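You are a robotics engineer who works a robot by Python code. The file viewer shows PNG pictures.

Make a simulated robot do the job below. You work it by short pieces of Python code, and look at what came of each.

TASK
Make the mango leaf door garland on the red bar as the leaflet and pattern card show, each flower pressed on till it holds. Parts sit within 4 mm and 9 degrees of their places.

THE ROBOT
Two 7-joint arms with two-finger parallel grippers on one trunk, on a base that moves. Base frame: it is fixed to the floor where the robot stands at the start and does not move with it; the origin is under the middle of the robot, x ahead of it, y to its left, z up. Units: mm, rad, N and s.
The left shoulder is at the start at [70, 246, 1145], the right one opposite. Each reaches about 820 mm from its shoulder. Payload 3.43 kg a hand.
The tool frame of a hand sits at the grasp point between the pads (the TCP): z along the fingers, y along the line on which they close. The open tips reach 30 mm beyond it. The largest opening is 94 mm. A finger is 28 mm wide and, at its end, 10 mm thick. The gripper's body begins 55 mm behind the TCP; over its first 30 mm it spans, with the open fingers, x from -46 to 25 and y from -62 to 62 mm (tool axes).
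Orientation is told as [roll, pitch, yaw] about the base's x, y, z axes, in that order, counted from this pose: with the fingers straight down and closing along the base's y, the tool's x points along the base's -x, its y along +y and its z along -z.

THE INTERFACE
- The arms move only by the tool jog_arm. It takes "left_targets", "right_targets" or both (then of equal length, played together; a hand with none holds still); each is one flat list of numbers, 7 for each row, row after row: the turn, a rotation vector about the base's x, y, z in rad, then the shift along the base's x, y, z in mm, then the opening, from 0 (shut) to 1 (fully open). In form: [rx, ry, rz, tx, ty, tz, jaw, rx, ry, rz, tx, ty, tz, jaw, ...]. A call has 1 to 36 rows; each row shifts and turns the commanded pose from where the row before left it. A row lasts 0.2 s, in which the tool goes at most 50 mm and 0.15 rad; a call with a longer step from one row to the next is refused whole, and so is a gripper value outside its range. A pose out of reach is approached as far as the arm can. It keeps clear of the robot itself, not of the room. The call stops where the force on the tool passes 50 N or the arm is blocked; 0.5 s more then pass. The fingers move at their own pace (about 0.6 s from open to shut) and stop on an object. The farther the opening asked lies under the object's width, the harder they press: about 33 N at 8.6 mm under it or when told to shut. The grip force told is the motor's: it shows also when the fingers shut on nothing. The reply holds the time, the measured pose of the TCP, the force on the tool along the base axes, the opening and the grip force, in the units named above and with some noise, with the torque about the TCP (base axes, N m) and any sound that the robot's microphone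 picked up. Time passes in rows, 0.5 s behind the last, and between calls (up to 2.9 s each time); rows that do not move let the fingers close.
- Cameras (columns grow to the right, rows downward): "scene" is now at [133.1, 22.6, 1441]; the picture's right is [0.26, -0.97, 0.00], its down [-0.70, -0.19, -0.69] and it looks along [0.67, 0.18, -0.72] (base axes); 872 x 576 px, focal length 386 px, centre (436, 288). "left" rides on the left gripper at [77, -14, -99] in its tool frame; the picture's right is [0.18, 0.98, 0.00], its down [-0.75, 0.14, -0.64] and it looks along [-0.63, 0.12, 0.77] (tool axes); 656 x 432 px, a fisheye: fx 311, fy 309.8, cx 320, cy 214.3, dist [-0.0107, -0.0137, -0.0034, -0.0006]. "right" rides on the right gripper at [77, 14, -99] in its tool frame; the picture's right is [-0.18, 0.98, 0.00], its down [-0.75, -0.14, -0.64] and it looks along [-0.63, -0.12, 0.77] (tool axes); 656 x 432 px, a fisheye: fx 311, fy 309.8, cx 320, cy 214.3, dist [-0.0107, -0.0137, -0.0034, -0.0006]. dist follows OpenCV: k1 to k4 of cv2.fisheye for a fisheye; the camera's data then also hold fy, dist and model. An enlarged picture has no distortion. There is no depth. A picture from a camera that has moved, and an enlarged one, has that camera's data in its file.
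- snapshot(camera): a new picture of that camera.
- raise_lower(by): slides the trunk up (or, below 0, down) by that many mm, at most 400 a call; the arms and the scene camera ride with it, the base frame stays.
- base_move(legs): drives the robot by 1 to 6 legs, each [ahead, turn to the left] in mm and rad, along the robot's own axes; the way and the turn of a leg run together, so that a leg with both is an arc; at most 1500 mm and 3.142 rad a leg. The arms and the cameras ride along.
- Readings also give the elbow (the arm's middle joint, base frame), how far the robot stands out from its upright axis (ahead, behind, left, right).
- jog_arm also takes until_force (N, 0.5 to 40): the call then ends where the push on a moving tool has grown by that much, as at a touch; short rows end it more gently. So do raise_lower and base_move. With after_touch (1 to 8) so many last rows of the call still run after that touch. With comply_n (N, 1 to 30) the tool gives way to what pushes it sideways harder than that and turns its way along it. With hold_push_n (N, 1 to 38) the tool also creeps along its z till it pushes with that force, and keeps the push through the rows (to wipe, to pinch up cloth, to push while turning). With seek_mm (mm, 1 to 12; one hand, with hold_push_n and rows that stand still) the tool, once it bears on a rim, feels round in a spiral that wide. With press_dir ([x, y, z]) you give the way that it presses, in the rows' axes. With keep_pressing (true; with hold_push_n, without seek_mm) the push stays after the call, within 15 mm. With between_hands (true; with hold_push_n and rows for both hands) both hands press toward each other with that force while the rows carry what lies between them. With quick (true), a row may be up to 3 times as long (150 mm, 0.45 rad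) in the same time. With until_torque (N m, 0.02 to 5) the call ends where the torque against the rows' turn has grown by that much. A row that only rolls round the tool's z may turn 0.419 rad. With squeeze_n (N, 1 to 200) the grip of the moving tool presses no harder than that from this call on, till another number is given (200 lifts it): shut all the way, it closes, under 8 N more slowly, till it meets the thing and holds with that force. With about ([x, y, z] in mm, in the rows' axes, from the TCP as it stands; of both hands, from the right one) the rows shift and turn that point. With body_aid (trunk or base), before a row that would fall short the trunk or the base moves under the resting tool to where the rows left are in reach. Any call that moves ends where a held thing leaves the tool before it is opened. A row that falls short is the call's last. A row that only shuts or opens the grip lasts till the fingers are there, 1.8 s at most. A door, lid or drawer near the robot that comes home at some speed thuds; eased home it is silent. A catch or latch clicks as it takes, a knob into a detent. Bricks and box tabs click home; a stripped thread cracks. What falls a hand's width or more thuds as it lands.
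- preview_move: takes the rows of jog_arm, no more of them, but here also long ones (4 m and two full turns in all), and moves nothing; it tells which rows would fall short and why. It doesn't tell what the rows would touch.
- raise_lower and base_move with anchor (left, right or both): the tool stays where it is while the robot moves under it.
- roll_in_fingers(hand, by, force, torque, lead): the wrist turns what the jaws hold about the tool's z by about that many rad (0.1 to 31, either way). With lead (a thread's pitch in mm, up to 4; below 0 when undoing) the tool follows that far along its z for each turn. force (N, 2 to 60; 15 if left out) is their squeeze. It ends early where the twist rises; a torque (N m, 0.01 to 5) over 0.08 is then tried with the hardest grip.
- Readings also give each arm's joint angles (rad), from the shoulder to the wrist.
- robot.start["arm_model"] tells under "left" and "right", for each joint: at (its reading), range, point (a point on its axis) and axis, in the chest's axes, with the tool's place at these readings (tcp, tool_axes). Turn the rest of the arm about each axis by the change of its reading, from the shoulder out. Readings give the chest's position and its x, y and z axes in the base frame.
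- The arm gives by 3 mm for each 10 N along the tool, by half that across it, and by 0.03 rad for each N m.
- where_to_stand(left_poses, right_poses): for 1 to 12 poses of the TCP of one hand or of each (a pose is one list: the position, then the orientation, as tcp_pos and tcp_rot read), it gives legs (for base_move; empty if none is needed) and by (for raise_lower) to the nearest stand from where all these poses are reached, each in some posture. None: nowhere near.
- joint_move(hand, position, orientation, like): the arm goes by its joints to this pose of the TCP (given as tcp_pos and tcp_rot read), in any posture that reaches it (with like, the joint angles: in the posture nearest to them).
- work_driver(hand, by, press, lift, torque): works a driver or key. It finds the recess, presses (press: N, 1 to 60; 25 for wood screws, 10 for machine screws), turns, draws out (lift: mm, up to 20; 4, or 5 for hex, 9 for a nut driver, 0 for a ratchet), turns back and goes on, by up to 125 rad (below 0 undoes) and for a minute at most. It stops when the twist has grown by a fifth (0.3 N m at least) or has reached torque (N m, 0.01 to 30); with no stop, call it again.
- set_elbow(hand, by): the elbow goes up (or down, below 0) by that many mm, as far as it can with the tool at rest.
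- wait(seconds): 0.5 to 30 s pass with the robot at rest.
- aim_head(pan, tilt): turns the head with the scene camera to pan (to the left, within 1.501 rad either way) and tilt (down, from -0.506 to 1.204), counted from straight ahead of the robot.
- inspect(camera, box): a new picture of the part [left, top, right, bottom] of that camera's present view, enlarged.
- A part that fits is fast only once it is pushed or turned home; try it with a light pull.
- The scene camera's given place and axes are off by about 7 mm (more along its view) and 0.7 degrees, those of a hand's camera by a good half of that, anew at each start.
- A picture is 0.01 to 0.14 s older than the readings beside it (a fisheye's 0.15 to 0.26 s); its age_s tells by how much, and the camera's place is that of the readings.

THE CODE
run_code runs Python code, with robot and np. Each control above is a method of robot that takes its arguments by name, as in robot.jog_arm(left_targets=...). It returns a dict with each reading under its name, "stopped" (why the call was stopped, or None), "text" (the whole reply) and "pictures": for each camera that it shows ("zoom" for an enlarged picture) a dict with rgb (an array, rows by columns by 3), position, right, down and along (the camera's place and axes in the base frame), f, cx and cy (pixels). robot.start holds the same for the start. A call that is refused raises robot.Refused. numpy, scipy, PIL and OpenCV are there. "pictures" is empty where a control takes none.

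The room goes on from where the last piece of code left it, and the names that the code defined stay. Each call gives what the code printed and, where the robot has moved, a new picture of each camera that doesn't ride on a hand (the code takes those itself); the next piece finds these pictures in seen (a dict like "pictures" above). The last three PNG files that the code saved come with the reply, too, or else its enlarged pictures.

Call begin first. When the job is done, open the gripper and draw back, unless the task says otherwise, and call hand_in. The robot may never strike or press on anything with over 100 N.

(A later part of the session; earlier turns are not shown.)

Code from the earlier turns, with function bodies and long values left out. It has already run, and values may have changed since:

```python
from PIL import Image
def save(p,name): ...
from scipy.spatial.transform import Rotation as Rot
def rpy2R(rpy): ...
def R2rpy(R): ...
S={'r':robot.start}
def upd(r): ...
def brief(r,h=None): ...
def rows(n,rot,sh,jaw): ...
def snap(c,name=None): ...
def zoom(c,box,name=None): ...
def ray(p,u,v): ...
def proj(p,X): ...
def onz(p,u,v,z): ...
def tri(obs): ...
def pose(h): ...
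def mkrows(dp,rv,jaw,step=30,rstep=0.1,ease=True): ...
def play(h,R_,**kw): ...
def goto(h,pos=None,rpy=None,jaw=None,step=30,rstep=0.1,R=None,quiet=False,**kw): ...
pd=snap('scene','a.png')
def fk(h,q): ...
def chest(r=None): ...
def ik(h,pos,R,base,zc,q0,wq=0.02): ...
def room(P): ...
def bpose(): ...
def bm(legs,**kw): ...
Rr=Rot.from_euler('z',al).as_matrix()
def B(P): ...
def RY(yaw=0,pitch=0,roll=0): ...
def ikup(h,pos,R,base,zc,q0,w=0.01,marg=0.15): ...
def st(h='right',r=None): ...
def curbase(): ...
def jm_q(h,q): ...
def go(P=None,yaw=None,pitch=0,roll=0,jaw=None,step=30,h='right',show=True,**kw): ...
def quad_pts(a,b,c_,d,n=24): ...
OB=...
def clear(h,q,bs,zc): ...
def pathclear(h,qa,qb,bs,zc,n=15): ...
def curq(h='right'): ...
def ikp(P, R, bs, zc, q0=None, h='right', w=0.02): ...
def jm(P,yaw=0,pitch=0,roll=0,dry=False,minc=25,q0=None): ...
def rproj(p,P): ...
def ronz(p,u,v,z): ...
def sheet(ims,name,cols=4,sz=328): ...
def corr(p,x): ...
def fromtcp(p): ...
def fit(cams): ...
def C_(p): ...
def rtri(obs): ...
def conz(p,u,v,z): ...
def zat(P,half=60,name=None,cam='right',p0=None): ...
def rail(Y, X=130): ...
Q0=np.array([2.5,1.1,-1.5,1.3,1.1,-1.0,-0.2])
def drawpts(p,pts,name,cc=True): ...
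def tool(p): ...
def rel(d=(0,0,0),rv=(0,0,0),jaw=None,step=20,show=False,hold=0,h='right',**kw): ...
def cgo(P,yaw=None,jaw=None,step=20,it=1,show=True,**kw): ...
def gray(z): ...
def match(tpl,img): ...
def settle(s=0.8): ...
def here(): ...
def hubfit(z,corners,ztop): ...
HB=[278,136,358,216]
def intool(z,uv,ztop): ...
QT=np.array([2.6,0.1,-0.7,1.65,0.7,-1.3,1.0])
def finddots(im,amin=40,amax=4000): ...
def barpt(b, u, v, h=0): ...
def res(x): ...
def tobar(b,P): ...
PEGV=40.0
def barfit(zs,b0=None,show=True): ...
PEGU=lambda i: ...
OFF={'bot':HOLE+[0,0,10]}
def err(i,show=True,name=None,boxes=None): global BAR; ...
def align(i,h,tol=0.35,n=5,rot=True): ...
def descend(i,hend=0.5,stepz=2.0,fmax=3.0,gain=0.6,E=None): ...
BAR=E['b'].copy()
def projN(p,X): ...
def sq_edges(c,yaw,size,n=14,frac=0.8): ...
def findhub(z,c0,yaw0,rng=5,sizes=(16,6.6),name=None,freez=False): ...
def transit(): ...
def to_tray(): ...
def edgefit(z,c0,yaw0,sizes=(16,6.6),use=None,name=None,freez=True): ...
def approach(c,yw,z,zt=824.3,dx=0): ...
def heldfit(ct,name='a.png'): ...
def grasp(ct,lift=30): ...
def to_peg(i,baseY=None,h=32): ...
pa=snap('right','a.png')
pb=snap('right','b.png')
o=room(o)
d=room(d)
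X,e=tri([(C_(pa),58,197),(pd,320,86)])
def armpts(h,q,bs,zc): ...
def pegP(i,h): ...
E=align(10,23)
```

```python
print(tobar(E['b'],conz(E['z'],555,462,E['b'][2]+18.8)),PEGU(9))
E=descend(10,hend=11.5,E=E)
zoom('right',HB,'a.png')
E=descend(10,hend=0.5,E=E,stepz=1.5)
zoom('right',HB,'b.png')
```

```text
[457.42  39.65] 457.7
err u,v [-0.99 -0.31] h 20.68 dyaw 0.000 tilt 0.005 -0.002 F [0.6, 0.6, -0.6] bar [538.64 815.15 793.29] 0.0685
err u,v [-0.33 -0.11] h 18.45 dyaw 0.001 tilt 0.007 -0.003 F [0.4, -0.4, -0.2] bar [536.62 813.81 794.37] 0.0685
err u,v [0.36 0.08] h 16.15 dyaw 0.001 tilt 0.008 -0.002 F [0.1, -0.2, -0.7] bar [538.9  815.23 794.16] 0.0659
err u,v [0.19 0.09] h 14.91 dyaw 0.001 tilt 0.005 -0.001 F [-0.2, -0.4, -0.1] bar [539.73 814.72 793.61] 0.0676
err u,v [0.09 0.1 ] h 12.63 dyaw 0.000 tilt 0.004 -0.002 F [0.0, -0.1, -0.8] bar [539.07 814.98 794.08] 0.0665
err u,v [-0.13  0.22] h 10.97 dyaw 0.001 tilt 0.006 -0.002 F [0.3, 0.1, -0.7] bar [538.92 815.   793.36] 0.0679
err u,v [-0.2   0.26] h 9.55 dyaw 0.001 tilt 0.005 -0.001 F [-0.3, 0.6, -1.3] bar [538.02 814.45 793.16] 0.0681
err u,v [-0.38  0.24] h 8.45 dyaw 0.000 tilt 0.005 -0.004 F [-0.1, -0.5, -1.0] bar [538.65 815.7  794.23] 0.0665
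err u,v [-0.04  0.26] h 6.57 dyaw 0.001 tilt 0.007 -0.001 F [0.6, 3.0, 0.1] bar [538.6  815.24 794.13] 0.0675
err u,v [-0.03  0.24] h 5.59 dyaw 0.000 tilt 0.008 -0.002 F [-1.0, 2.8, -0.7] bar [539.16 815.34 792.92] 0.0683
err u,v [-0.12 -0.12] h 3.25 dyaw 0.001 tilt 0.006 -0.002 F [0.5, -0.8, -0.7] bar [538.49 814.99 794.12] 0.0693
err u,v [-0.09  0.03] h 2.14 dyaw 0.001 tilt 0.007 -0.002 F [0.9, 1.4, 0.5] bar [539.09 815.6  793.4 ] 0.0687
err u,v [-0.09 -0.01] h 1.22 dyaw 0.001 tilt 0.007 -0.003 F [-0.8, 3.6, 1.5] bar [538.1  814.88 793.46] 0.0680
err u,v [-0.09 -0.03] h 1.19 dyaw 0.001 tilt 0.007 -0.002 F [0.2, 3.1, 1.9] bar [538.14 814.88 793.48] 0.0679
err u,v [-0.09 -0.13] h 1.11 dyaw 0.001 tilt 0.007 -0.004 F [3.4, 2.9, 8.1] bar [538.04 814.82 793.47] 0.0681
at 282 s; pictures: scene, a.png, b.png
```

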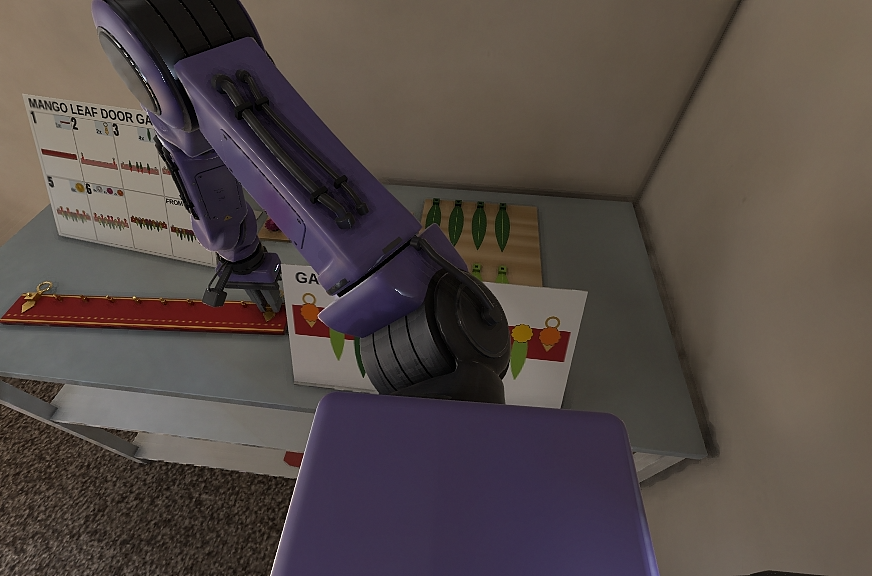

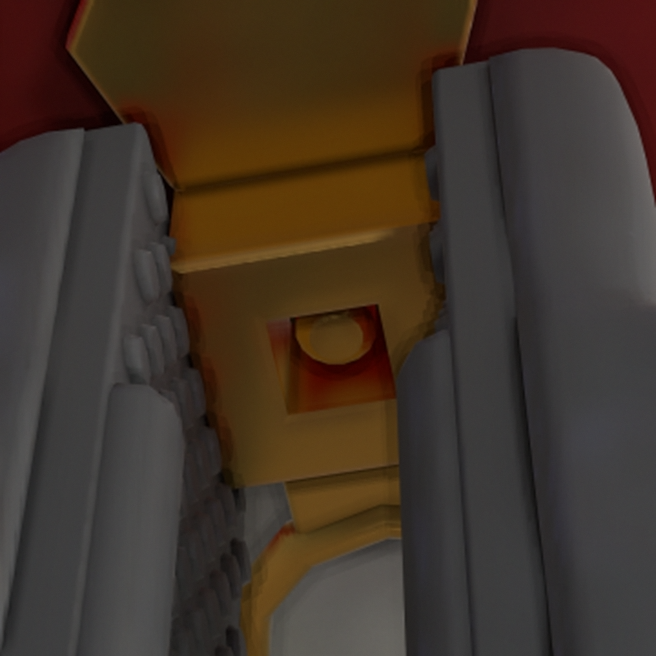

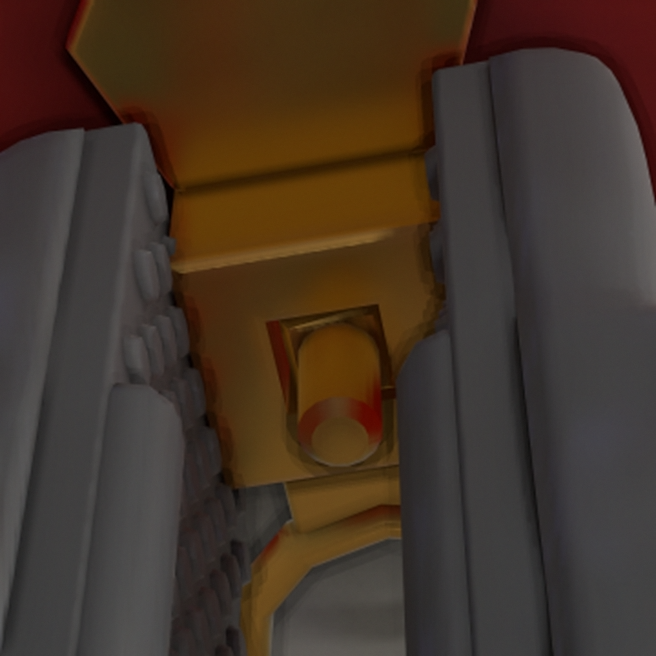

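```python
PEGU=lambda i:25.7+53.95*(i-1)
def release(i,name='a.png'):
    global BAR
    r=rel((0,0,0.8)); r=rel(jaw=0.33,hold=1); r=rel((0,0,40),step=12,show=True)
    E=err(i); BAR=E['b'].copy()
    return zat(barpt(BAR,PEGU(i),PEGV-15,5),70,name)
release(10)
r=rel((0,40,50),step=20)
transit()
b_=bpose(); r=bm([[0,np.pi/2-b_[2]]])
jm((830,-100,1060),q0=Q0)
jm((900,-70,920),q0=Q0)
P0,Rt,pdk=here(); zdk=zat((940,-70,800),120,'b.png',p0=pdk)
```

```text
right P [610.65 306.13 866.  ] rpy [0.006, 0.002, 0.067] F [0.2, 0.7, 0.3] w 30.9 gf 0.0 elb [ 500.  142. 1323.] q [ 2.45  0.42 -0.48  1.8   0.19 -0.63  1.05] t 285.5 
err u,v [ 1.34 -0.68] h 38.88 dyaw 0.001 tilt 0.004 -0.000 F [0.4, 0.1, -0.4] bar [538.23 815.13 794.85] 0.0681
jm q [ 2.67  0.04 -0.76  1.73  0.68 -1.25  1.07] e 0.0 elb [ 399.  103. 1389.] {'card': 68, 'cardback': 86, 'leaflet': 159, 'back': 373, 'side': 362, 'tcpz': 915}
right P [ 620.42  314.12 1059.  ] rpy [-0.0, 0.003, 0.003] F [-0.8, 0.2, 0.0] w 30.9 gf 0.0 elb [ 400.  106. 1391.] q [ 2.66  0.04 -0.76  1.73  0.69 -1.24  1.06] t 289.5 
base [ 128.54 -126.64    1.57] [118.5, -138.0, 1.499] [581.0, 272.0, 400.0, 567.0] None
jm q [ 2.53  0.56 -1.84  1.64  1.21 -1.48 -0.18] e 0.0 elb [ 552.   68. 1336.] {'card': 101, 'cardback': 122, 'leaflet': 203, 'back': 161, 'side': 320, 'tcpz': 1043}
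right P [ 829.66  -99.84 1061.6 ] rpy [0.003, 0.0, -0.001] F [0.3, -0.4, -0.4] w 30.9 gf 0.2 elb [ 551.   56. 1348.] q [ 2.6   0.54 -1.83  1.64  1.12 -1.44 -0.16] t 293.2 
jm q [ 2.52  0.91 -1.55  1.34  1.05 -1.19 -0.09] e 0.0 elb [ 622.   33. 1267.] {'card': 168, 'cardback': 189, 'leaflet': 426, 'back': 93, 'side': 320, 'tcpz': 920}
right P [899.83 -69.53 919.8 ] rpy [-0.001, 0.002, 0.001] F [-0.9, 0.3, 0.2] w 30.9 gf 0.0 elb [ 621.   34. 1265.] q [ 2.5   0.91 -1.55  1.34  1.07 -1.2  -0.1 ] t 295.3
at 296 s; pictures: scene, a.png, b.png
```

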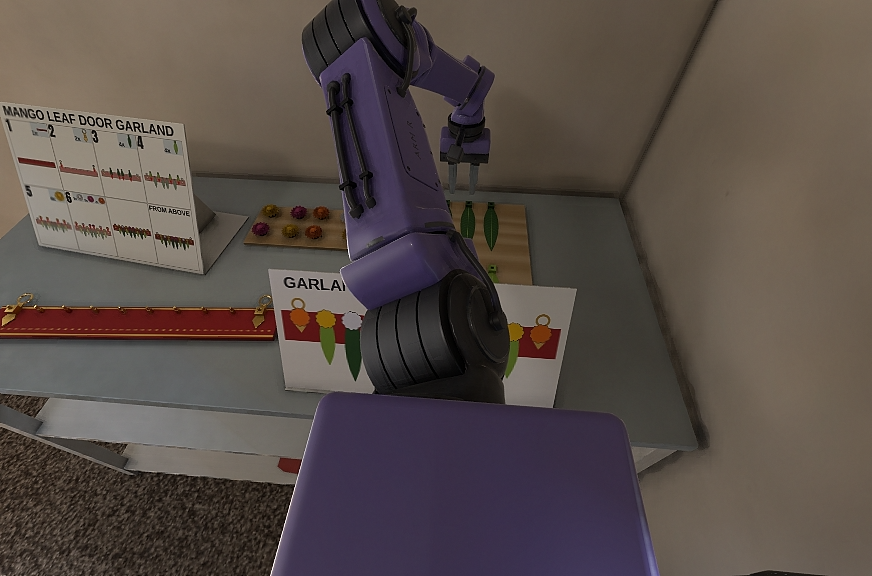

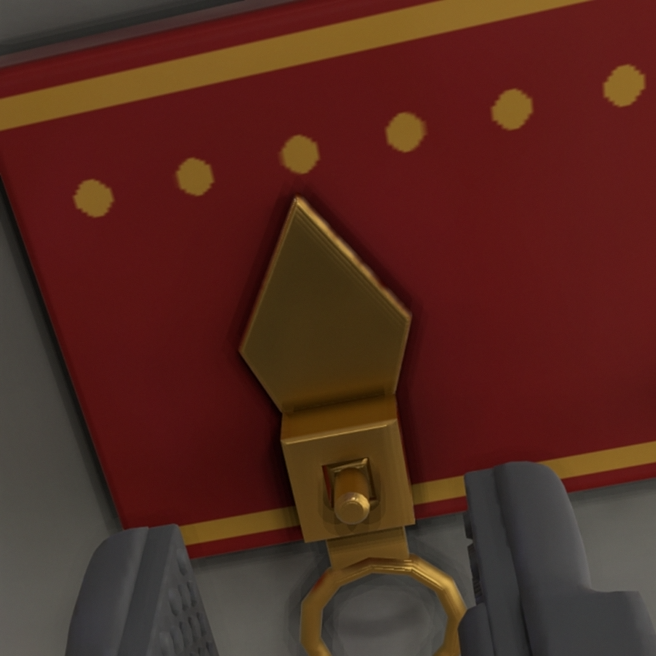

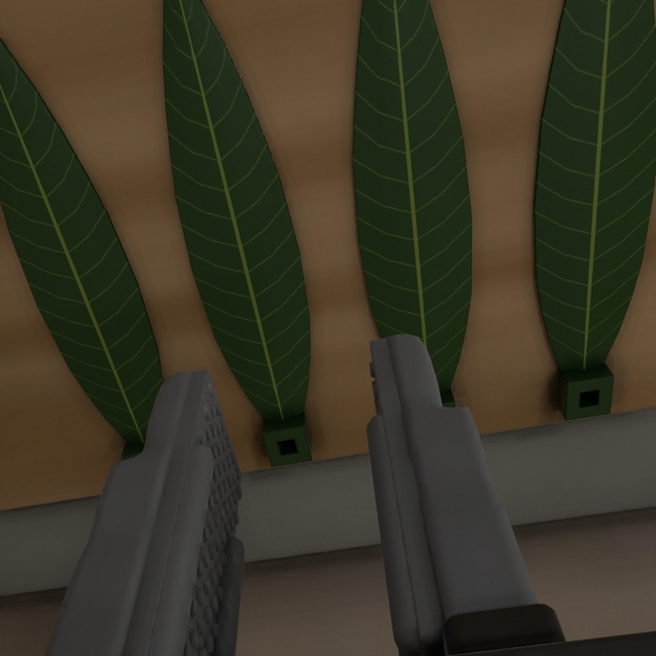

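```python
print(conz(zdk,288,446,801.5),conz(zdk,589,398,801.5), 'table back',conz(zdk,300,552,780),conz(zdk,600,513,780))
for uv in [(302,162),(345,156),(387,149)]: print(conz(pa,*uv,801.5) if False else '',end='')
bs,zc=curbase()
for P in [(972,20,824),(972,-37,824),(972,-92,824),(972,-148,824),(972,-92,862)]:
    q,e,el=ikp(P,RY(),bs,zc,Q0); print(P,q,round(e,1),el.round(0),{k:round(v) for k,v in clear('right',q,bs,zc).items()})
```

```text
[968.69 -87.81 801.5 ] [968.83  21.59 801.5 ] table back [1042.84  -97.82  780.  ] [1044.96   38.04  780.  ]
(972, 20, 824) [ 2.26  1.41 -0.68  0.59  0.36 -1.28  0.48] 0.1 [ 664.  -19. 1143.] {'card': 90, 'cardback': 111, 'leaflet': 379, 'back': 21, 'side': 354, 'tcpz': 824}
(972, -37, 824) [ 2.38  1.4  -1.06  0.65  0.64 -1.26  0.29] 0.1 [ 665.  -29. 1151.] {'card': 96, 'cardback': 117, 'leaflet': 420, 'back': 21, 'side': 354, 'tcpz': 824}
(972, -92, 824) [ 2.39  1.44 -1.27  0.64  0.87 -1.29  0.15] 0.1 [ 666.  -43. 1144.] {'card': 91, 'cardback': 112, 'leaflet': 446, 'back': 21, 'side': 328, 'tcpz': 824}
(972, -148, 824) [ 2.37  1.53 -1.43  0.55  1.1  -1.37  0.07] 0.1 [ 666.  -66. 1126.] {'card': 76, 'cardback': 98, 'leaflet': 470, 'back': 21, 'side': 272, 'tcpz': 824}
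(972, -92, 862) [ 2.43  1.33 -1.43  0.73  1.02 -1.35  0.12] 0.1 [ 664.  -28. 1170.] {'card': 107, 'cardback': 129, 'leaflet': 438, 'back': 21, 'side': 328, 'tcpz': 862}
at 296 s; pictures: none, as the robot has not moved
```

```python
jm((945,-88,865),q0=Q0)
P0,Rt,p=here(); z=zat((969,-88,801),40,p0=p)
c,yw=findhub(z,np.array([968.7,-87.8,801.3]),0,name='b.png',rng=3)
c,yw,ct=edgefit(z,c,yw,name='b.png')
r=rel((c[0]-P0[0]-1,c[1]-P0[1],-15),step=8,until_force=5,show=True)
P0,Rt,p=here(); z=zat(c,40,p0=p); c,yw=findhub(z,np.array([c[0],c[1],801.3]),yw,name='a.png',rng=3)
print(P0,clear('right',curq(),*curbase()))
```

```text
jm q [ 2.48  1.19 -1.47  1.    1.02 -1.23 -0.  ] e 0.0 elb [ 656.   -5. 1204.] {'card': 130, 'cardback': 152, 'leaflet': 422, 'back': 48, 'side': 332, 'tcpz': 865}
right P [944.74 -86.97 865.8 ] rpy [-0.001, 0.004, 0.001] F [1.3, 0.1, -0.6] w 30.9 gf 0.1 elb [ 655.   -6. 1203.] q [ 2.46  1.2  -1.47  0.99  1.03 -1.24 -0.  ] t 297.2 
hub [970.03 -88.58 801.3 ] yaw -0.016 score 5.72
edge [970.51 -88.64 800.49] yaw -0.004 in tool [-25.53  -0.58  65.11] dyaw -0.003 score 5.79
right P [969.85 -89.05 850.4 ] rpy [-0.001, 0.002, 0.001] F [0.5, -0.7, -0.4] w 30.9 gf 0.0 elb [ 663.  -28. 1166.] q [ 2.43  1.35 -1.39  0.73  0.96 -1.32  0.12] t 299.8 
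hub [969.02 -88.47 801.3 ] yaw -0.007 score 5.87
[968.76 -88.98 851.27] {'card': 104.57243674744336, 'cardback': 126.48696860549958, 'leaflet': 437.9584414911406, 'back': 22.432654529455817, 'side': 330.69097480260854, 'tcpz': 850.0885178734078}
at 300 s; pictures: scene, b.png, a.png
```

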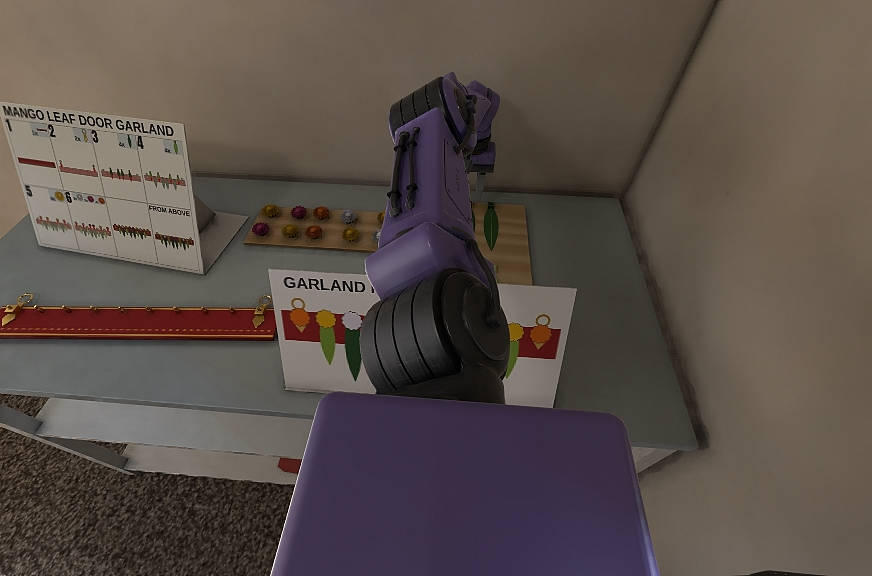

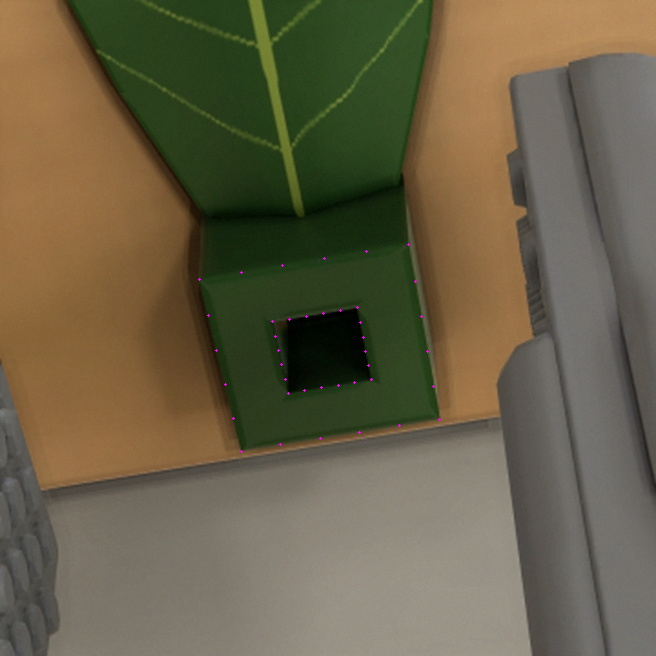

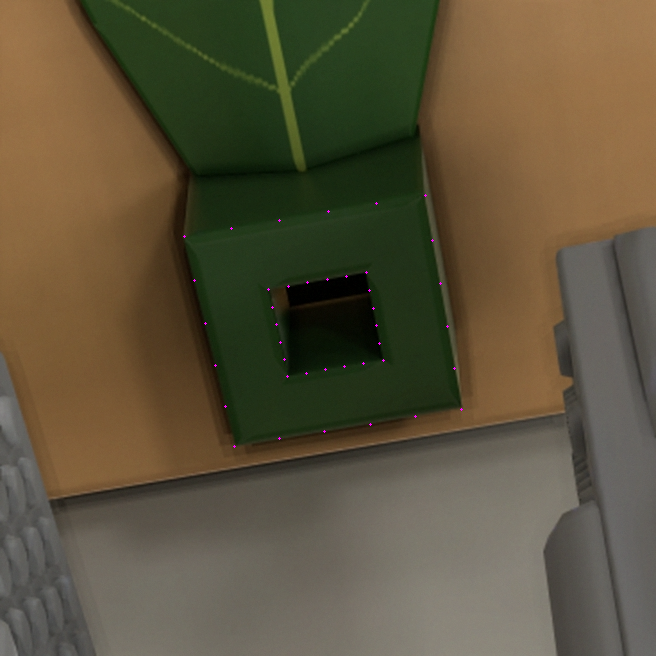

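```python
zpre,c,yw,ct=approach(c,yw,z,zt=824.0,dx=-0.5); save(zpre,'b.png')
assert 21.5<ct[2]<24.8 and abs(ct[0])<3 and abs(ct[1])<1.5
r=rel(jaw=0.0,hold=2); r=rel((0,0,12),step=6); r=rel((-15,0,25),step=10,show=True)
z,ct2=heldfit(ct,'c.png'); OFF['bot']=np.array([ct2[0],-0.12,ct2[2]+10]); print(OFF['bot'])
```

```text
hub [970.55 -88.15 801.3 ] yaw -0.003 score 5.45
right P [968.92 -87.3  821.6 ] rpy [-0.001, 0.0, -0.006] F [0.1, 0.1, -0.5] w 30.9 gf 0.1 elb [ 664.  -40. 1149.] q [ 2.41  1.43 -1.26  0.67  0.84 -1.27  0.16] t 303.7 
hub [968.68 -87.87 801.3 ] yaw -0.002 score 4.82
edge [969.43 -88.01 799.98] yaw -0.004 in tool [-1.09  0.11 21.62] dyaw 0.005 score 5.14
tool [968.39 -88.04 821.6 ]
right P [955.04 -87.96 858.9 ] rpy [-0.001, 0.0, -0.008] F [-0.2, 0.2, -0.3] w 14.8 gf 33.4 elb [ 659.  -14. 1189.] q [ 2.44  1.25 -1.44  0.9   1.01 -1.26  0.05] t 308.0 
edge [956.29 -88.58 837.51] yaw 0.005 in tool [-0.65  0.16 21.62] dyaw 0.014 score 1.09
[-0.65 -0.12 31.62]
at 309 s; pictures: scene, a.png, b.png, c.png
```

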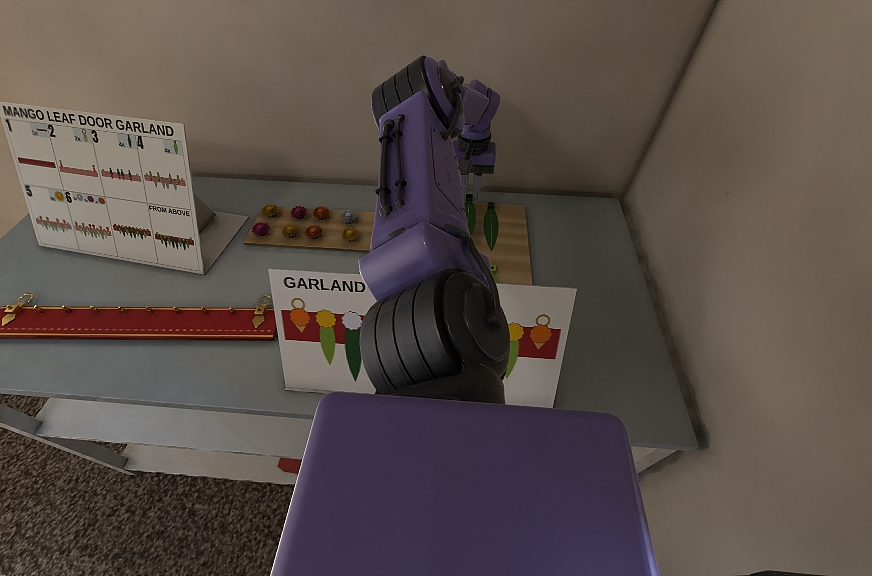

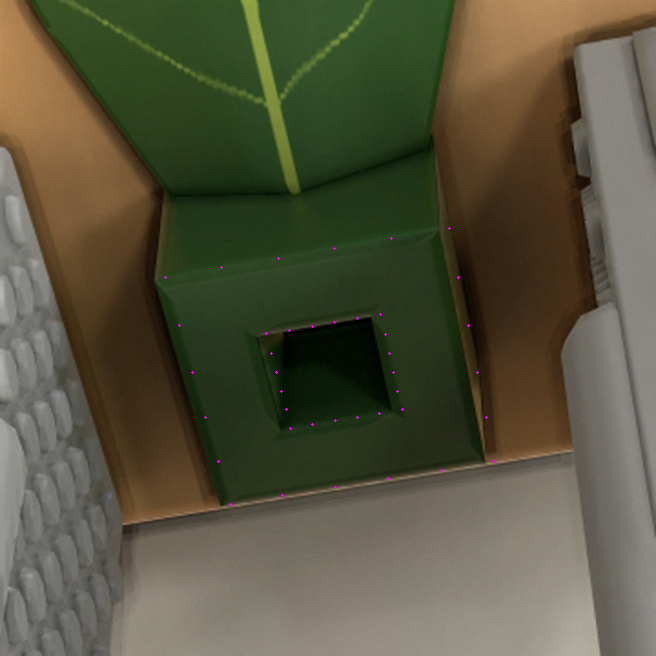

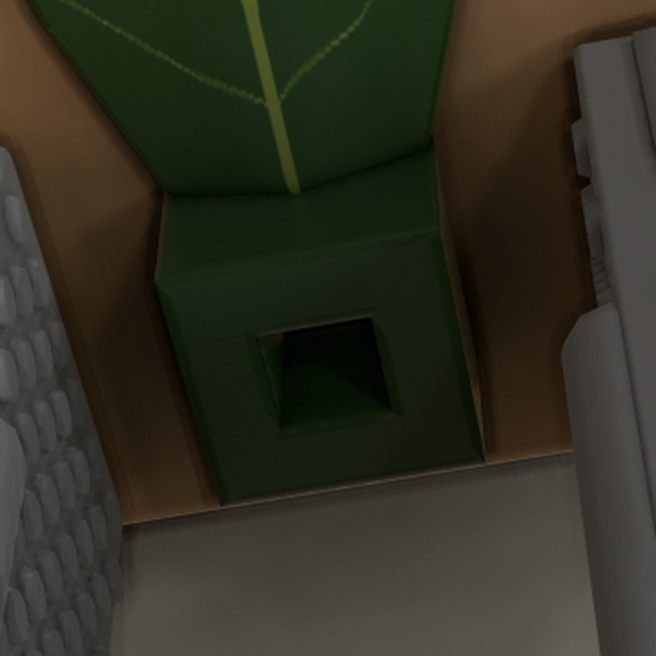

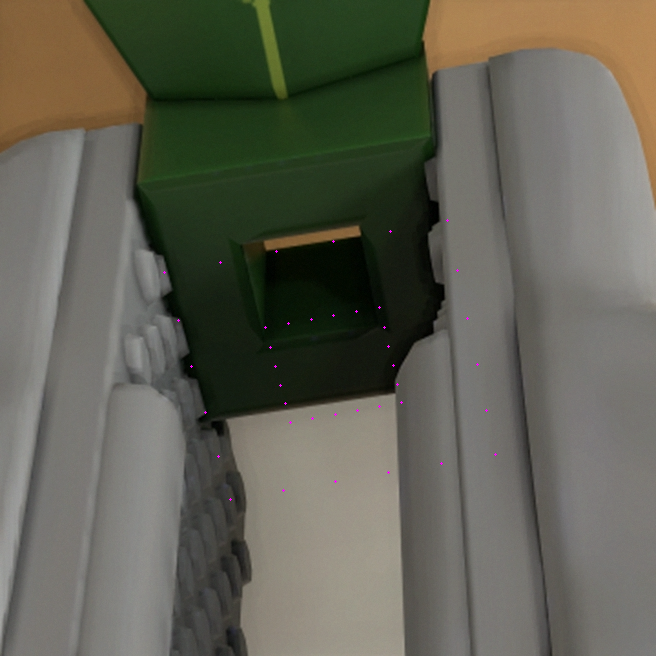

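```python
def gam(z,g=2.2): return np.clip(255*(z['rgb']/255.)**(1/g*1.3)*1.3,0,255).astype(np.uint8)
settle(); z=zoom('right',[278,120,358,200]); Image.fromarray(gam(z)).save('b.png')
P0,Rt=tool(z)
c,yw=findhub(z,P0+Rt@np.array([4.5,-0.1,21.6]),R2rpy(Rt)[2],rng=1.9)
c,yw,ct=edgefit(z,c,yw,name='a.png',freez=False)
c,yw,ct=edgefit(z,c,yw,freez=True)
pw=snap('right','c.png')
```

```text
hub [950.59 -88.89 837.42] yaw -0.021 score 4.98
edge [950.59 -88.89 837.42] yaw -0.022 in tool [ 5.03 -0.19 21.6 ] dyaw -0.014 score 4.87
edge [950.4  -88.83 837.73] yaw -0.022 in tool [ 5.22 -0.14 21.29] dyaw -0.014 score 4.90
at 309 s; pictures: scene, b.png, a.png, c.png
```

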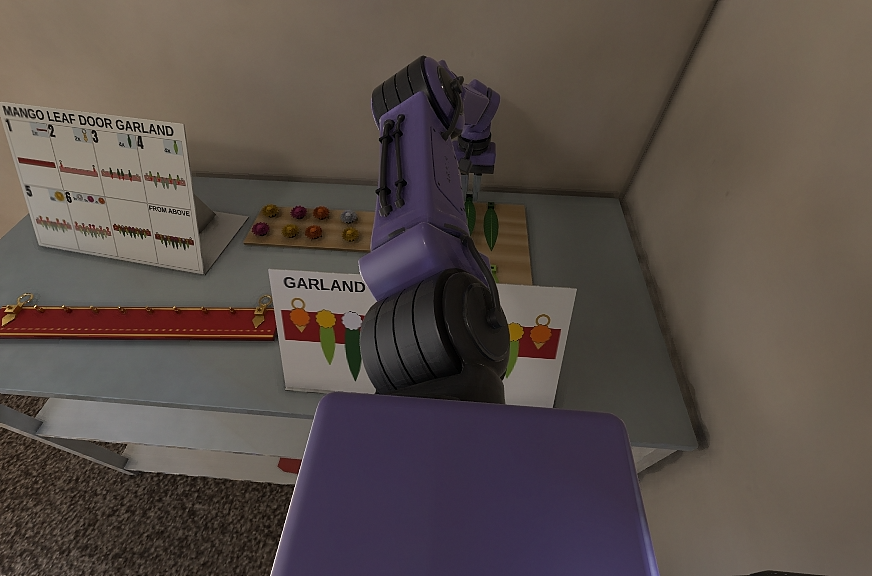

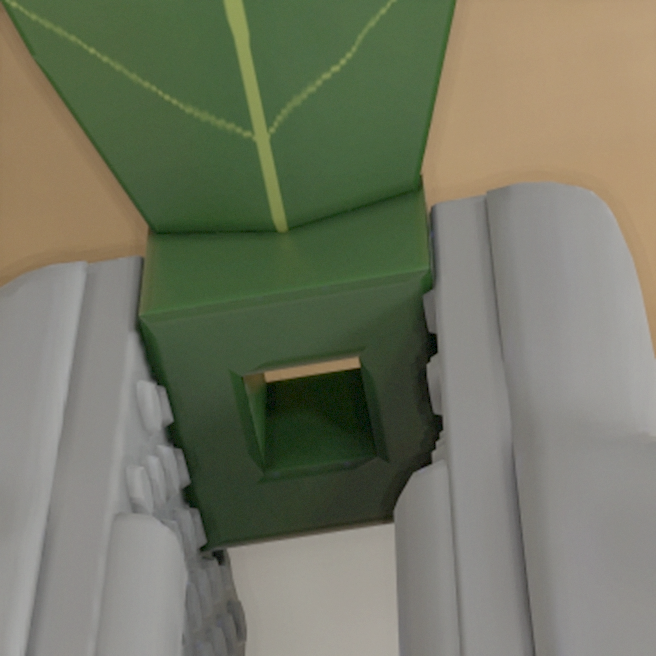

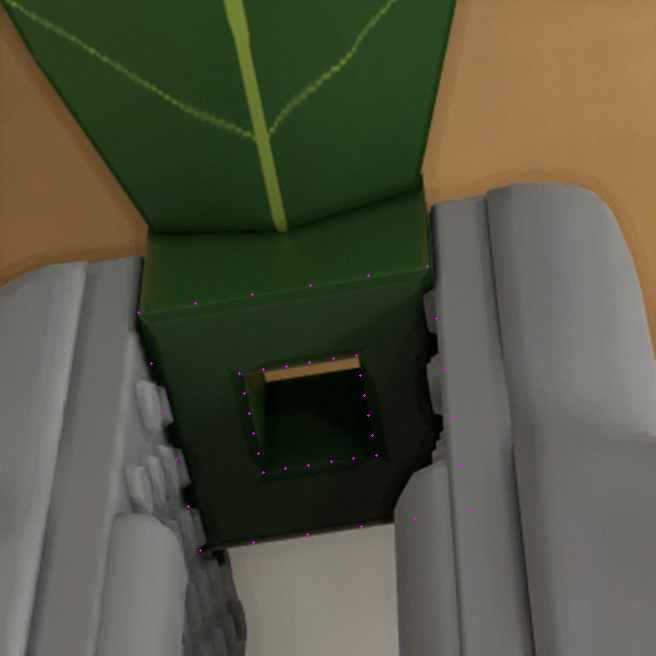

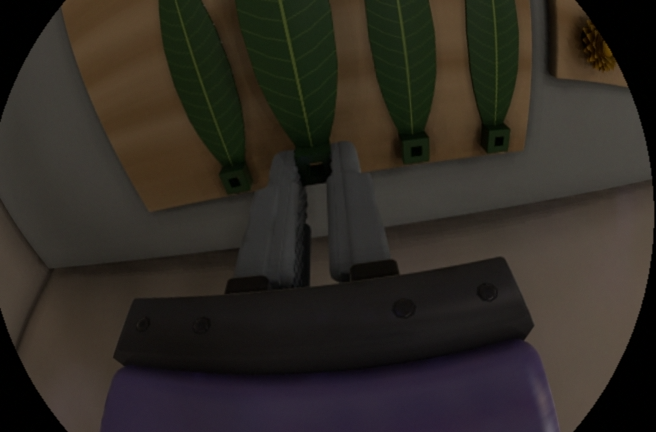

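```python
OFF['bot']=np.array([5.1,-0.15,31.5])
for hz in (10,11):
    print([rproj(C_(z),P0+Rt@np.array([5.1-3.3,y,21.5+hz])) for y in (-3.45,3.15)])
def to_peg(i,baseY=None,h=32,via=True):
    if via:
        r=rel((0,0,40),step=20)
        jm((830,-100,1060) if bpose()[1]<-100 else (830,bpose()[1]+50,1060),q0=Q0); transit()
    if baseY is not None and abs(bpose()[1]-baseY)>20: rail(baseY,X=126)
    jm(pegP(i,h+20)+[0,(35 if i>=9 else 0),0],yaw=BAR[3],q0=QT); r=rel((0,(-35 if i>=9 else 0),-20),step=12,show=True)
to_peg(8)
E=err(8,name='b.png'); snap('right','a.png')
```

```text
[array([267.58, 381.91]), array([374.89, 363.63])]
[array([267.92, 373.39]), array([374.67, 355.16])]
jm q [ 2.53  0.56 -1.84  1.65  1.21 -1.48 -0.18] e 0.0 elb [ 553.   69. 1336.] {'card': 134, 'cardback': 156, 'leaflet': 429, 'back': 38, 'side': 320, 'tcpz': 898}
right P [ 829.78 -100.13 1060.2 ] rpy [-0.003, -0.002, 0.003] F [-0.1, -0.1, -0.3] w 14.7 gf 33.3 elb [ 549.   57. 1346.] q [ 2.6   0.54 -1.83  1.65  1.12 -1.43 -0.16] t 312.3 
jm q [ 2.67  0.05 -0.69  1.71  0.64 -1.24  1.12] e 0.0 elb [ 408.   94. 1390.] {'card': 106, 'cardback': 127, 'leaflet': 199, 'back': 160, 'side': 320, 'tcpz': 1047}
right P [ 619.63  313.87 1060.7 ] rpy [0.001, -0.002, -0.002] F [-0.3, -0.5, 0.3] w 14.7 gf 33.1 elb [ 404.   98. 1388.] q [ 2.67  0.03 -0.7   1.71  0.66 -1.24  1.11] t 314.6 
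jm q [ 2.19  0.39 -0.26  1.31  0.26 -0.97  1.3 ] e 0.0 elb [ 492.  177. 1272.] {'card': 108, 'cardback': 131, 'leaflet': 111, 'back': 373, 'side': 353, 'tcpz': 878}
right P [610.19 415.66 878.8 ] rpy [0.0, 0.002, 0.073] F [0.3, 1.0, 0.1] w 14.7 gf 33.1 elb [ 489.  179. 1277.] q [ 2.18  0.38 -0.27  1.31  0.28 -0.96  1.28] t 316.3 
right P [609.08 415.88 858.4 ] rpy [0.0, 0.002, 0.073] F [0.1, 0.6, 0.3] w 14.7 gf 32.8 elb [ 493.  184. 1260.] q [ 2.13  0.39 -0.26  1.29  0.28 -0.93  1.26] t 317.4 
err u,v [ 1.44 -0.09] h 33.77 dyaw 0.004 tilt 0.001 0.004 F [0.0, 0.5, -0.4] bar [536.67 813.94 794.46] 0.0686
at 318 s; pictures: scene, b.png, a.png
```

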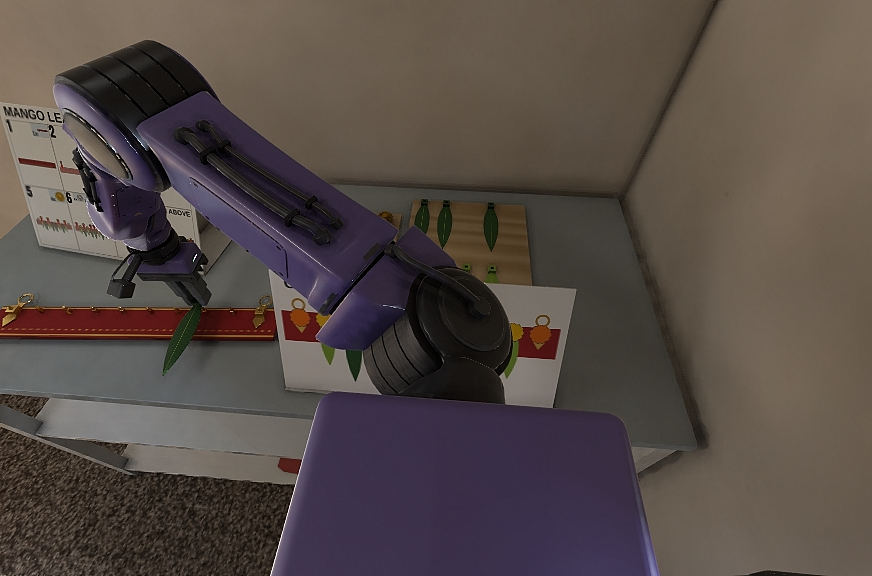

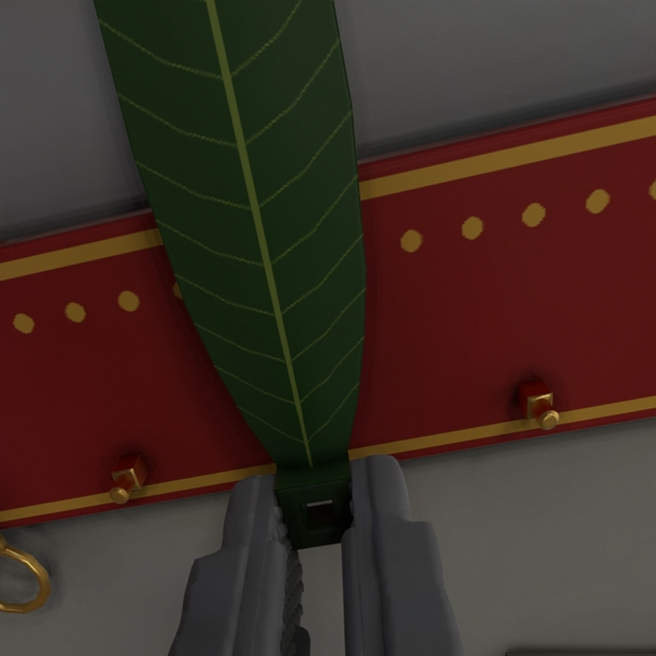

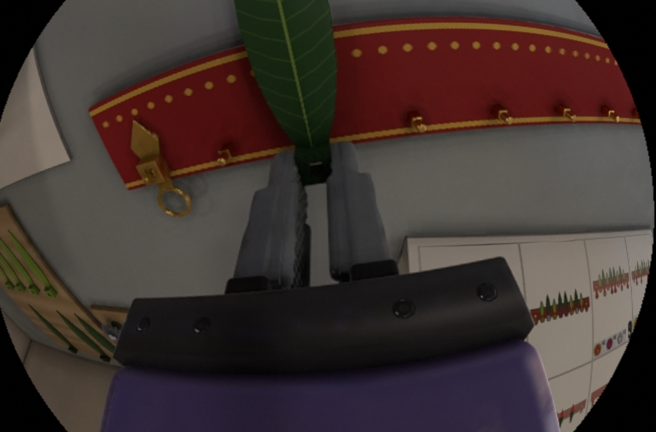

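```python
HB2=[278,128,358,208]
def savg(name,box=None): 
    z=zoom('right',box or HB2); Image.fromarray(gam(z)).save(name); return z
E=align(8,23)
E=descend(8,hend=11.5,E=E); savg('a.png')
if E['F'][2]<3: E=descend(8,hend=0.5,E=E,stepz=1.5)
savg('b.png')
```

```text
err u,v [ 1.43 -0.12] h 33.77 dyaw 0.004 tilt 0.001 0.004 F [-0.5, -0.2, -0.4] bar [536.69 813.92 794.36] 0.0686
err u,v [ 0.07 -0.1 ] h 22.63 dyaw -0.005 tilt 0.001 -0.007 F [0.6, 0.3, -0.6] bar [539.16 815.63 795.97] 0.0679
err u,v [-0.02 -0.05] h 20.51 dyaw -0.005 tilt 0.001 -0.007 F [0.0, -0.4, -0.7] bar [538.01 815.38 794.26] 0.0675
err u,v [-0.34  0.23] h 18.32 dyaw -0.005 tilt -0.001 -0.007 F [-0.3, 0.2, 0.9] bar [537.42 813.55 793.9 ] 0.0692
err u,v [-0.58  0.4 ] h 16.39 dyaw -0.005 tilt 0.001 -0.006 F [-0.5, -0.4, 0.3] bar [538.43 816.   794.85] 0.0673
err u,v [-0.17  0.99] h 14.16 dyaw -0.005 tilt -0.001 -0.008 F [0.0, 0.4, -1.2] bar [537.04 814.9  794.11] 0.0690
err u,v [-0.28  0.59] h 11.97 dyaw -0.005 tilt -0.000 -0.005 F [0.4, 0.0, -0.5] bar [538.43 814.24 793.5 ] 0.0675
err u,v [ 0.6  -0.29] h 10.83 dyaw -0.005 tilt 0.000 -0.006 F [-0.2, 0.5, 0.2] bar [537.6  815.01 793.48] 0.0694
err u,v [ 0.47 -0.2 ] h 9.67 dyaw -0.005 tilt 0.000 -0.007 F [1.1, 0.0, 0.7] bar [539.06 815.26 794.14] 0.0659
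err u,v [-0.13  0.01] h 8.28 dyaw -0.005 tilt 0.001 -0.007 F [0.2, -0.7, 0.3] bar [538.09 814.9  794.04] 0.0672
err u,v [-0.17  0.06] h 6.51 dyaw -0.005 tilt -0.000 -0.006 F [-0.5, -0.6, -1.1] bar [537.75 814.77 792.84] 0.0676
err u,v [-0.16  0.12] h 5.34 dyaw -0.004 tilt 0.000 -0.007 F [0.3, -1.3, 0.2] bar [538.29 814.89 793.27] 0.0661
err u,v [-0.16  0.19] h 4.15 dyaw -0.004 tilt 0.001 -0.008 F [0.5, -0.7, -0.4] bar [538.54 815.08 794.28] 0.0659
err u,v [-0.15  0.25] h 2.24 dyaw -0.005 tilt 0.000 -0.007 F [0.4, -1.1, 0.6] bar [538.86 815.04 794.55] 0.0670
err u,v [-0.15 -0.08] h 1.12 dyaw -0.005 tilt -0.001 -0.008 F [0.9, -0.9, 1.3] bar [538.03 815.31 793.86] 0.0689
err u,v [ 0.17 -0.04] h 0.35 dyaw -0.005 tilt 0.001 -0.005 F [0.0, 0.7, 0.9] bar [536.05 815.15 792.9 ] 0.0679
at 338 s; pictures: scene, a.png, b.png
```

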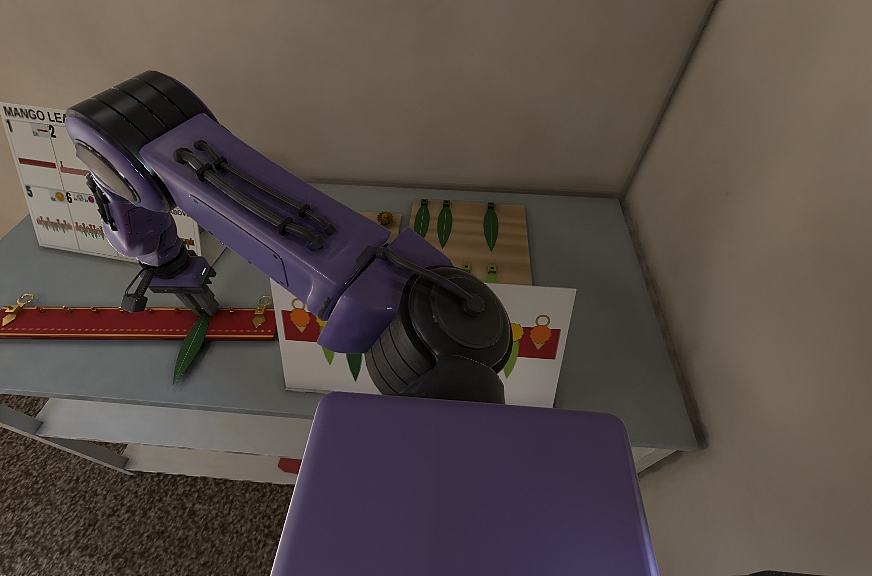

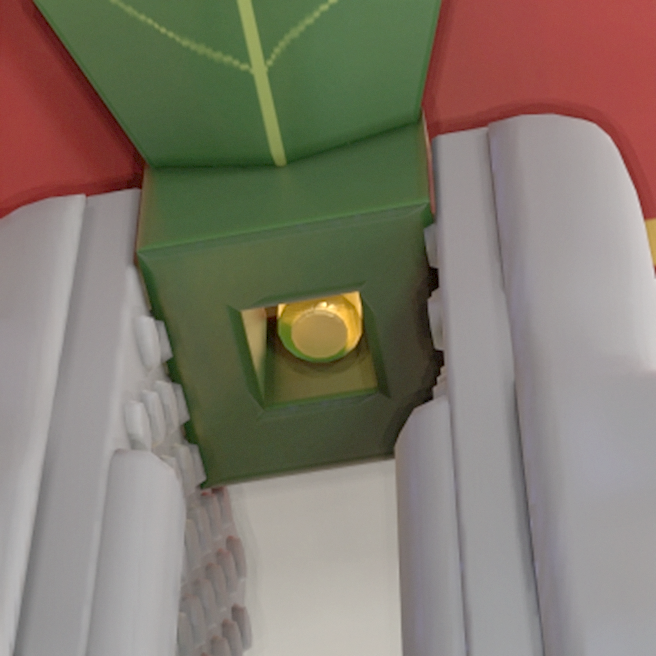

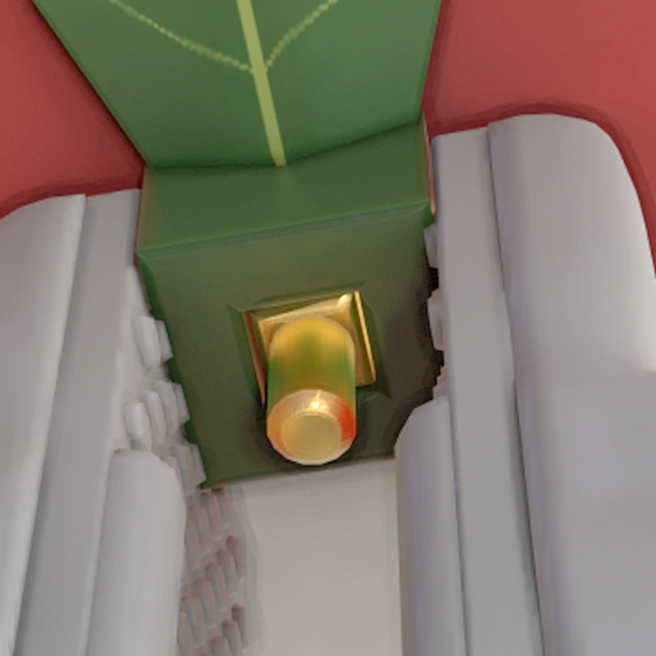

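```python
def release(i,name='a.png'):
    global BAR
    if S['r']['right_force'][2]>2: r=rel((0,0,0.8))
    r=rel(jaw=0.33,hold=1); r=rel((0,0,40),step=12,show=True)
    E=err(i); BAR=E['b'].copy()
    z=zat(barpt(BAR,PEGU(i),PEGV-15,5),70); Image.fromarray(gam(z)).save(name); return z
def approach(c,yw,z,tgt=(1.5,-0.1,23.8),name='b.png'):
    tgt=np.array(tgt); c=np.array(c)
    for k,dz in enumerate([10,1.5,0,0,0]):
        P0,Rt=tool(z); Rw=rpy2R([0,0,yw]); d=c-Rw@(tgt+[0,0,dz])-P0
        r=rel(d,Rot.from_matrix(Rw@Rt.T).as_rotvec() if k<2 else (0,0,0),step=8)
        if r['stopped']: raise Exception('stopped')
        settle(); z=zoom('right',[278,112,358,192] if k==0 else HB2); c,yw=findhub(z,np.array([c[0],c[1],800.6]),yw,rng=2.0)
        c,yw,ct=edgefit(z,c,yw,name=name)
        if k==0 and abs(c[2]-800.6)>2: c[2]=800.6
        if k>=1 and 23.0<ct[2]<24.8 and abs(ct[0]-tgt[0])<1.5 and abs(ct[1]-tgt[1])<0.9: break
    st(); return z,c,yw,ct
def goleaf(XY):
    dark=XY[0]>900
    jm((XY[0]-(24 if dark else 10),XY[1],865),q0=Q0)
    P0,Rt,p=here(); z=zat((*XY,801),40,p0=p)
    c,yw=findhub(z,np.array([*XY,801]),0,rng=5)
    r=rel((c[0]-P0[0]+1,c[1]-P0[1],-15),step=8,until_force=5)
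    if r['stopped']: raise Exception('stopped')
    P0,Rt,p=here(); z=zat(c,40,p0=p); c,yw=findhub(z,np.array([c[0],c[1],800.6]),yw,rng=3)
    return approach(c,yw,z)
def leave():
    r=rel((0,30 if room(pose('right')[0])[1]<380 else 0,50),step=20); to_tray()
def to_tray():
    transit()
    if bpose()[1]>-110: rail(-130,X=125)
    jm((830,-100,1060),q0=Q0)
release(8)
leave()
zpre,c,yw,ct=goleaf((969,-33))
```

```text
right P [609.88 415.84 865.7 ] rpy [0.0, -0.009, 0.064] F [0.3, -0.1, 0.2] w 30.9 gf 0.1 elb [ 486.  181. 1263.] q [ 2.15  0.37 -0.27  1.29  0.28 -0.93  1.27] t 340.5 
err u,v [-0.2   0.16] h 39.59 dyaw -0.005 tilt 0.001 -0.007 F [-0.8, 0.4, -0.3] bar [538.06 814.42 792.72] 0.0682
jm q [ 2.67  0.05 -0.69  1.7   0.65 -1.24  1.11] e 0.0 elb [ 407.   96. 1390.] {'card': 109, 'cardback': 132, 'leaflet': 128, 'back': 373, 'side': 354, 'tcpz': 915}
right P [ 622.09  313.14 1059.8 ] rpy [0.0, -0.002, 0.003] F [-0.3, -0.1, 0.2] w 30.9 gf 0.0 elb [ 406.   98. 1390.] q [ 2.67  0.04 -0.69  1.71  0.65 -1.24  1.11] t 344.4 
jm q [ 2.53  0.56 -1.84  1.64  1.21 -1.48 -0.18] e 0.0 elb [ 552.   68. 1337.] {'card': 104, 'cardback': 125, 'leaflet': 199, 'back': 161, 'side': 320, 'tcpz': 1041}
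right P [ 830.6   -98.97 1059.5 ] rpy [0.006, 0.0, 0.001] F [-0.9, -0.5, -0.2] w 30.9 gf 0.2 elb [ 550.   57. 1350.] q [ 2.61  0.55 -1.83  1.64  1.12 -1.44 -0.15] t 346.7 
jm q [ 2.46  1.15 -1.31  0.99  0.85 -1.19  0.14] e 0.0 elb [ 650.    7. 1211.] {'card': 136, 'cardback': 158, 'leaflet': 406, 'back': 48, 'side': 319, 'tcpz': 865}
right P [944.68 -32.45 865.6 ] rpy [-0.004, 0.006, 0.0] F [0.4, 0.3, 0.6] w 30.9 gf 0.0 elb [ 649.    8. 1210.] q [ 2.46  1.15 -1.32  0.98  0.86 -1.2   0.15] t 348.4 
hub [969.91 -33.81 801.  ] yaw 0.008 score 5.20
hub [970.21 -32.63 800.6 ] yaw -0.001 score 5.96
hub [969.63 -33.58 800.6 ] yaw -0.004 score 5.09
edge [970.37 -33.7  799.15] yaw -0.005 in tool [ 0.7   0.86 35.61] dyaw -0.002 score 5.10
hub [969.42 -33.81 800.6 ] yaw -0.001 score 5.00
edge [970.66 -34.02 798.44] yaw -0.029 in tool [ 0.23 -0.05 24.55] dyaw -0.026 score 5.13
right P [970.04 -32.3  824.5 ] rpy [0.0, 0.002, -0.002] F [0.7, -0.1, -0.1] w 30.9 gf 0.1 elb [ 663.  -26. 1148.] q [ 2.32  1.39 -1.01  0.65  0.65 -1.26  0.3 ] t 355.7
at 356 s; pictures: scene, a.png, b.png
```

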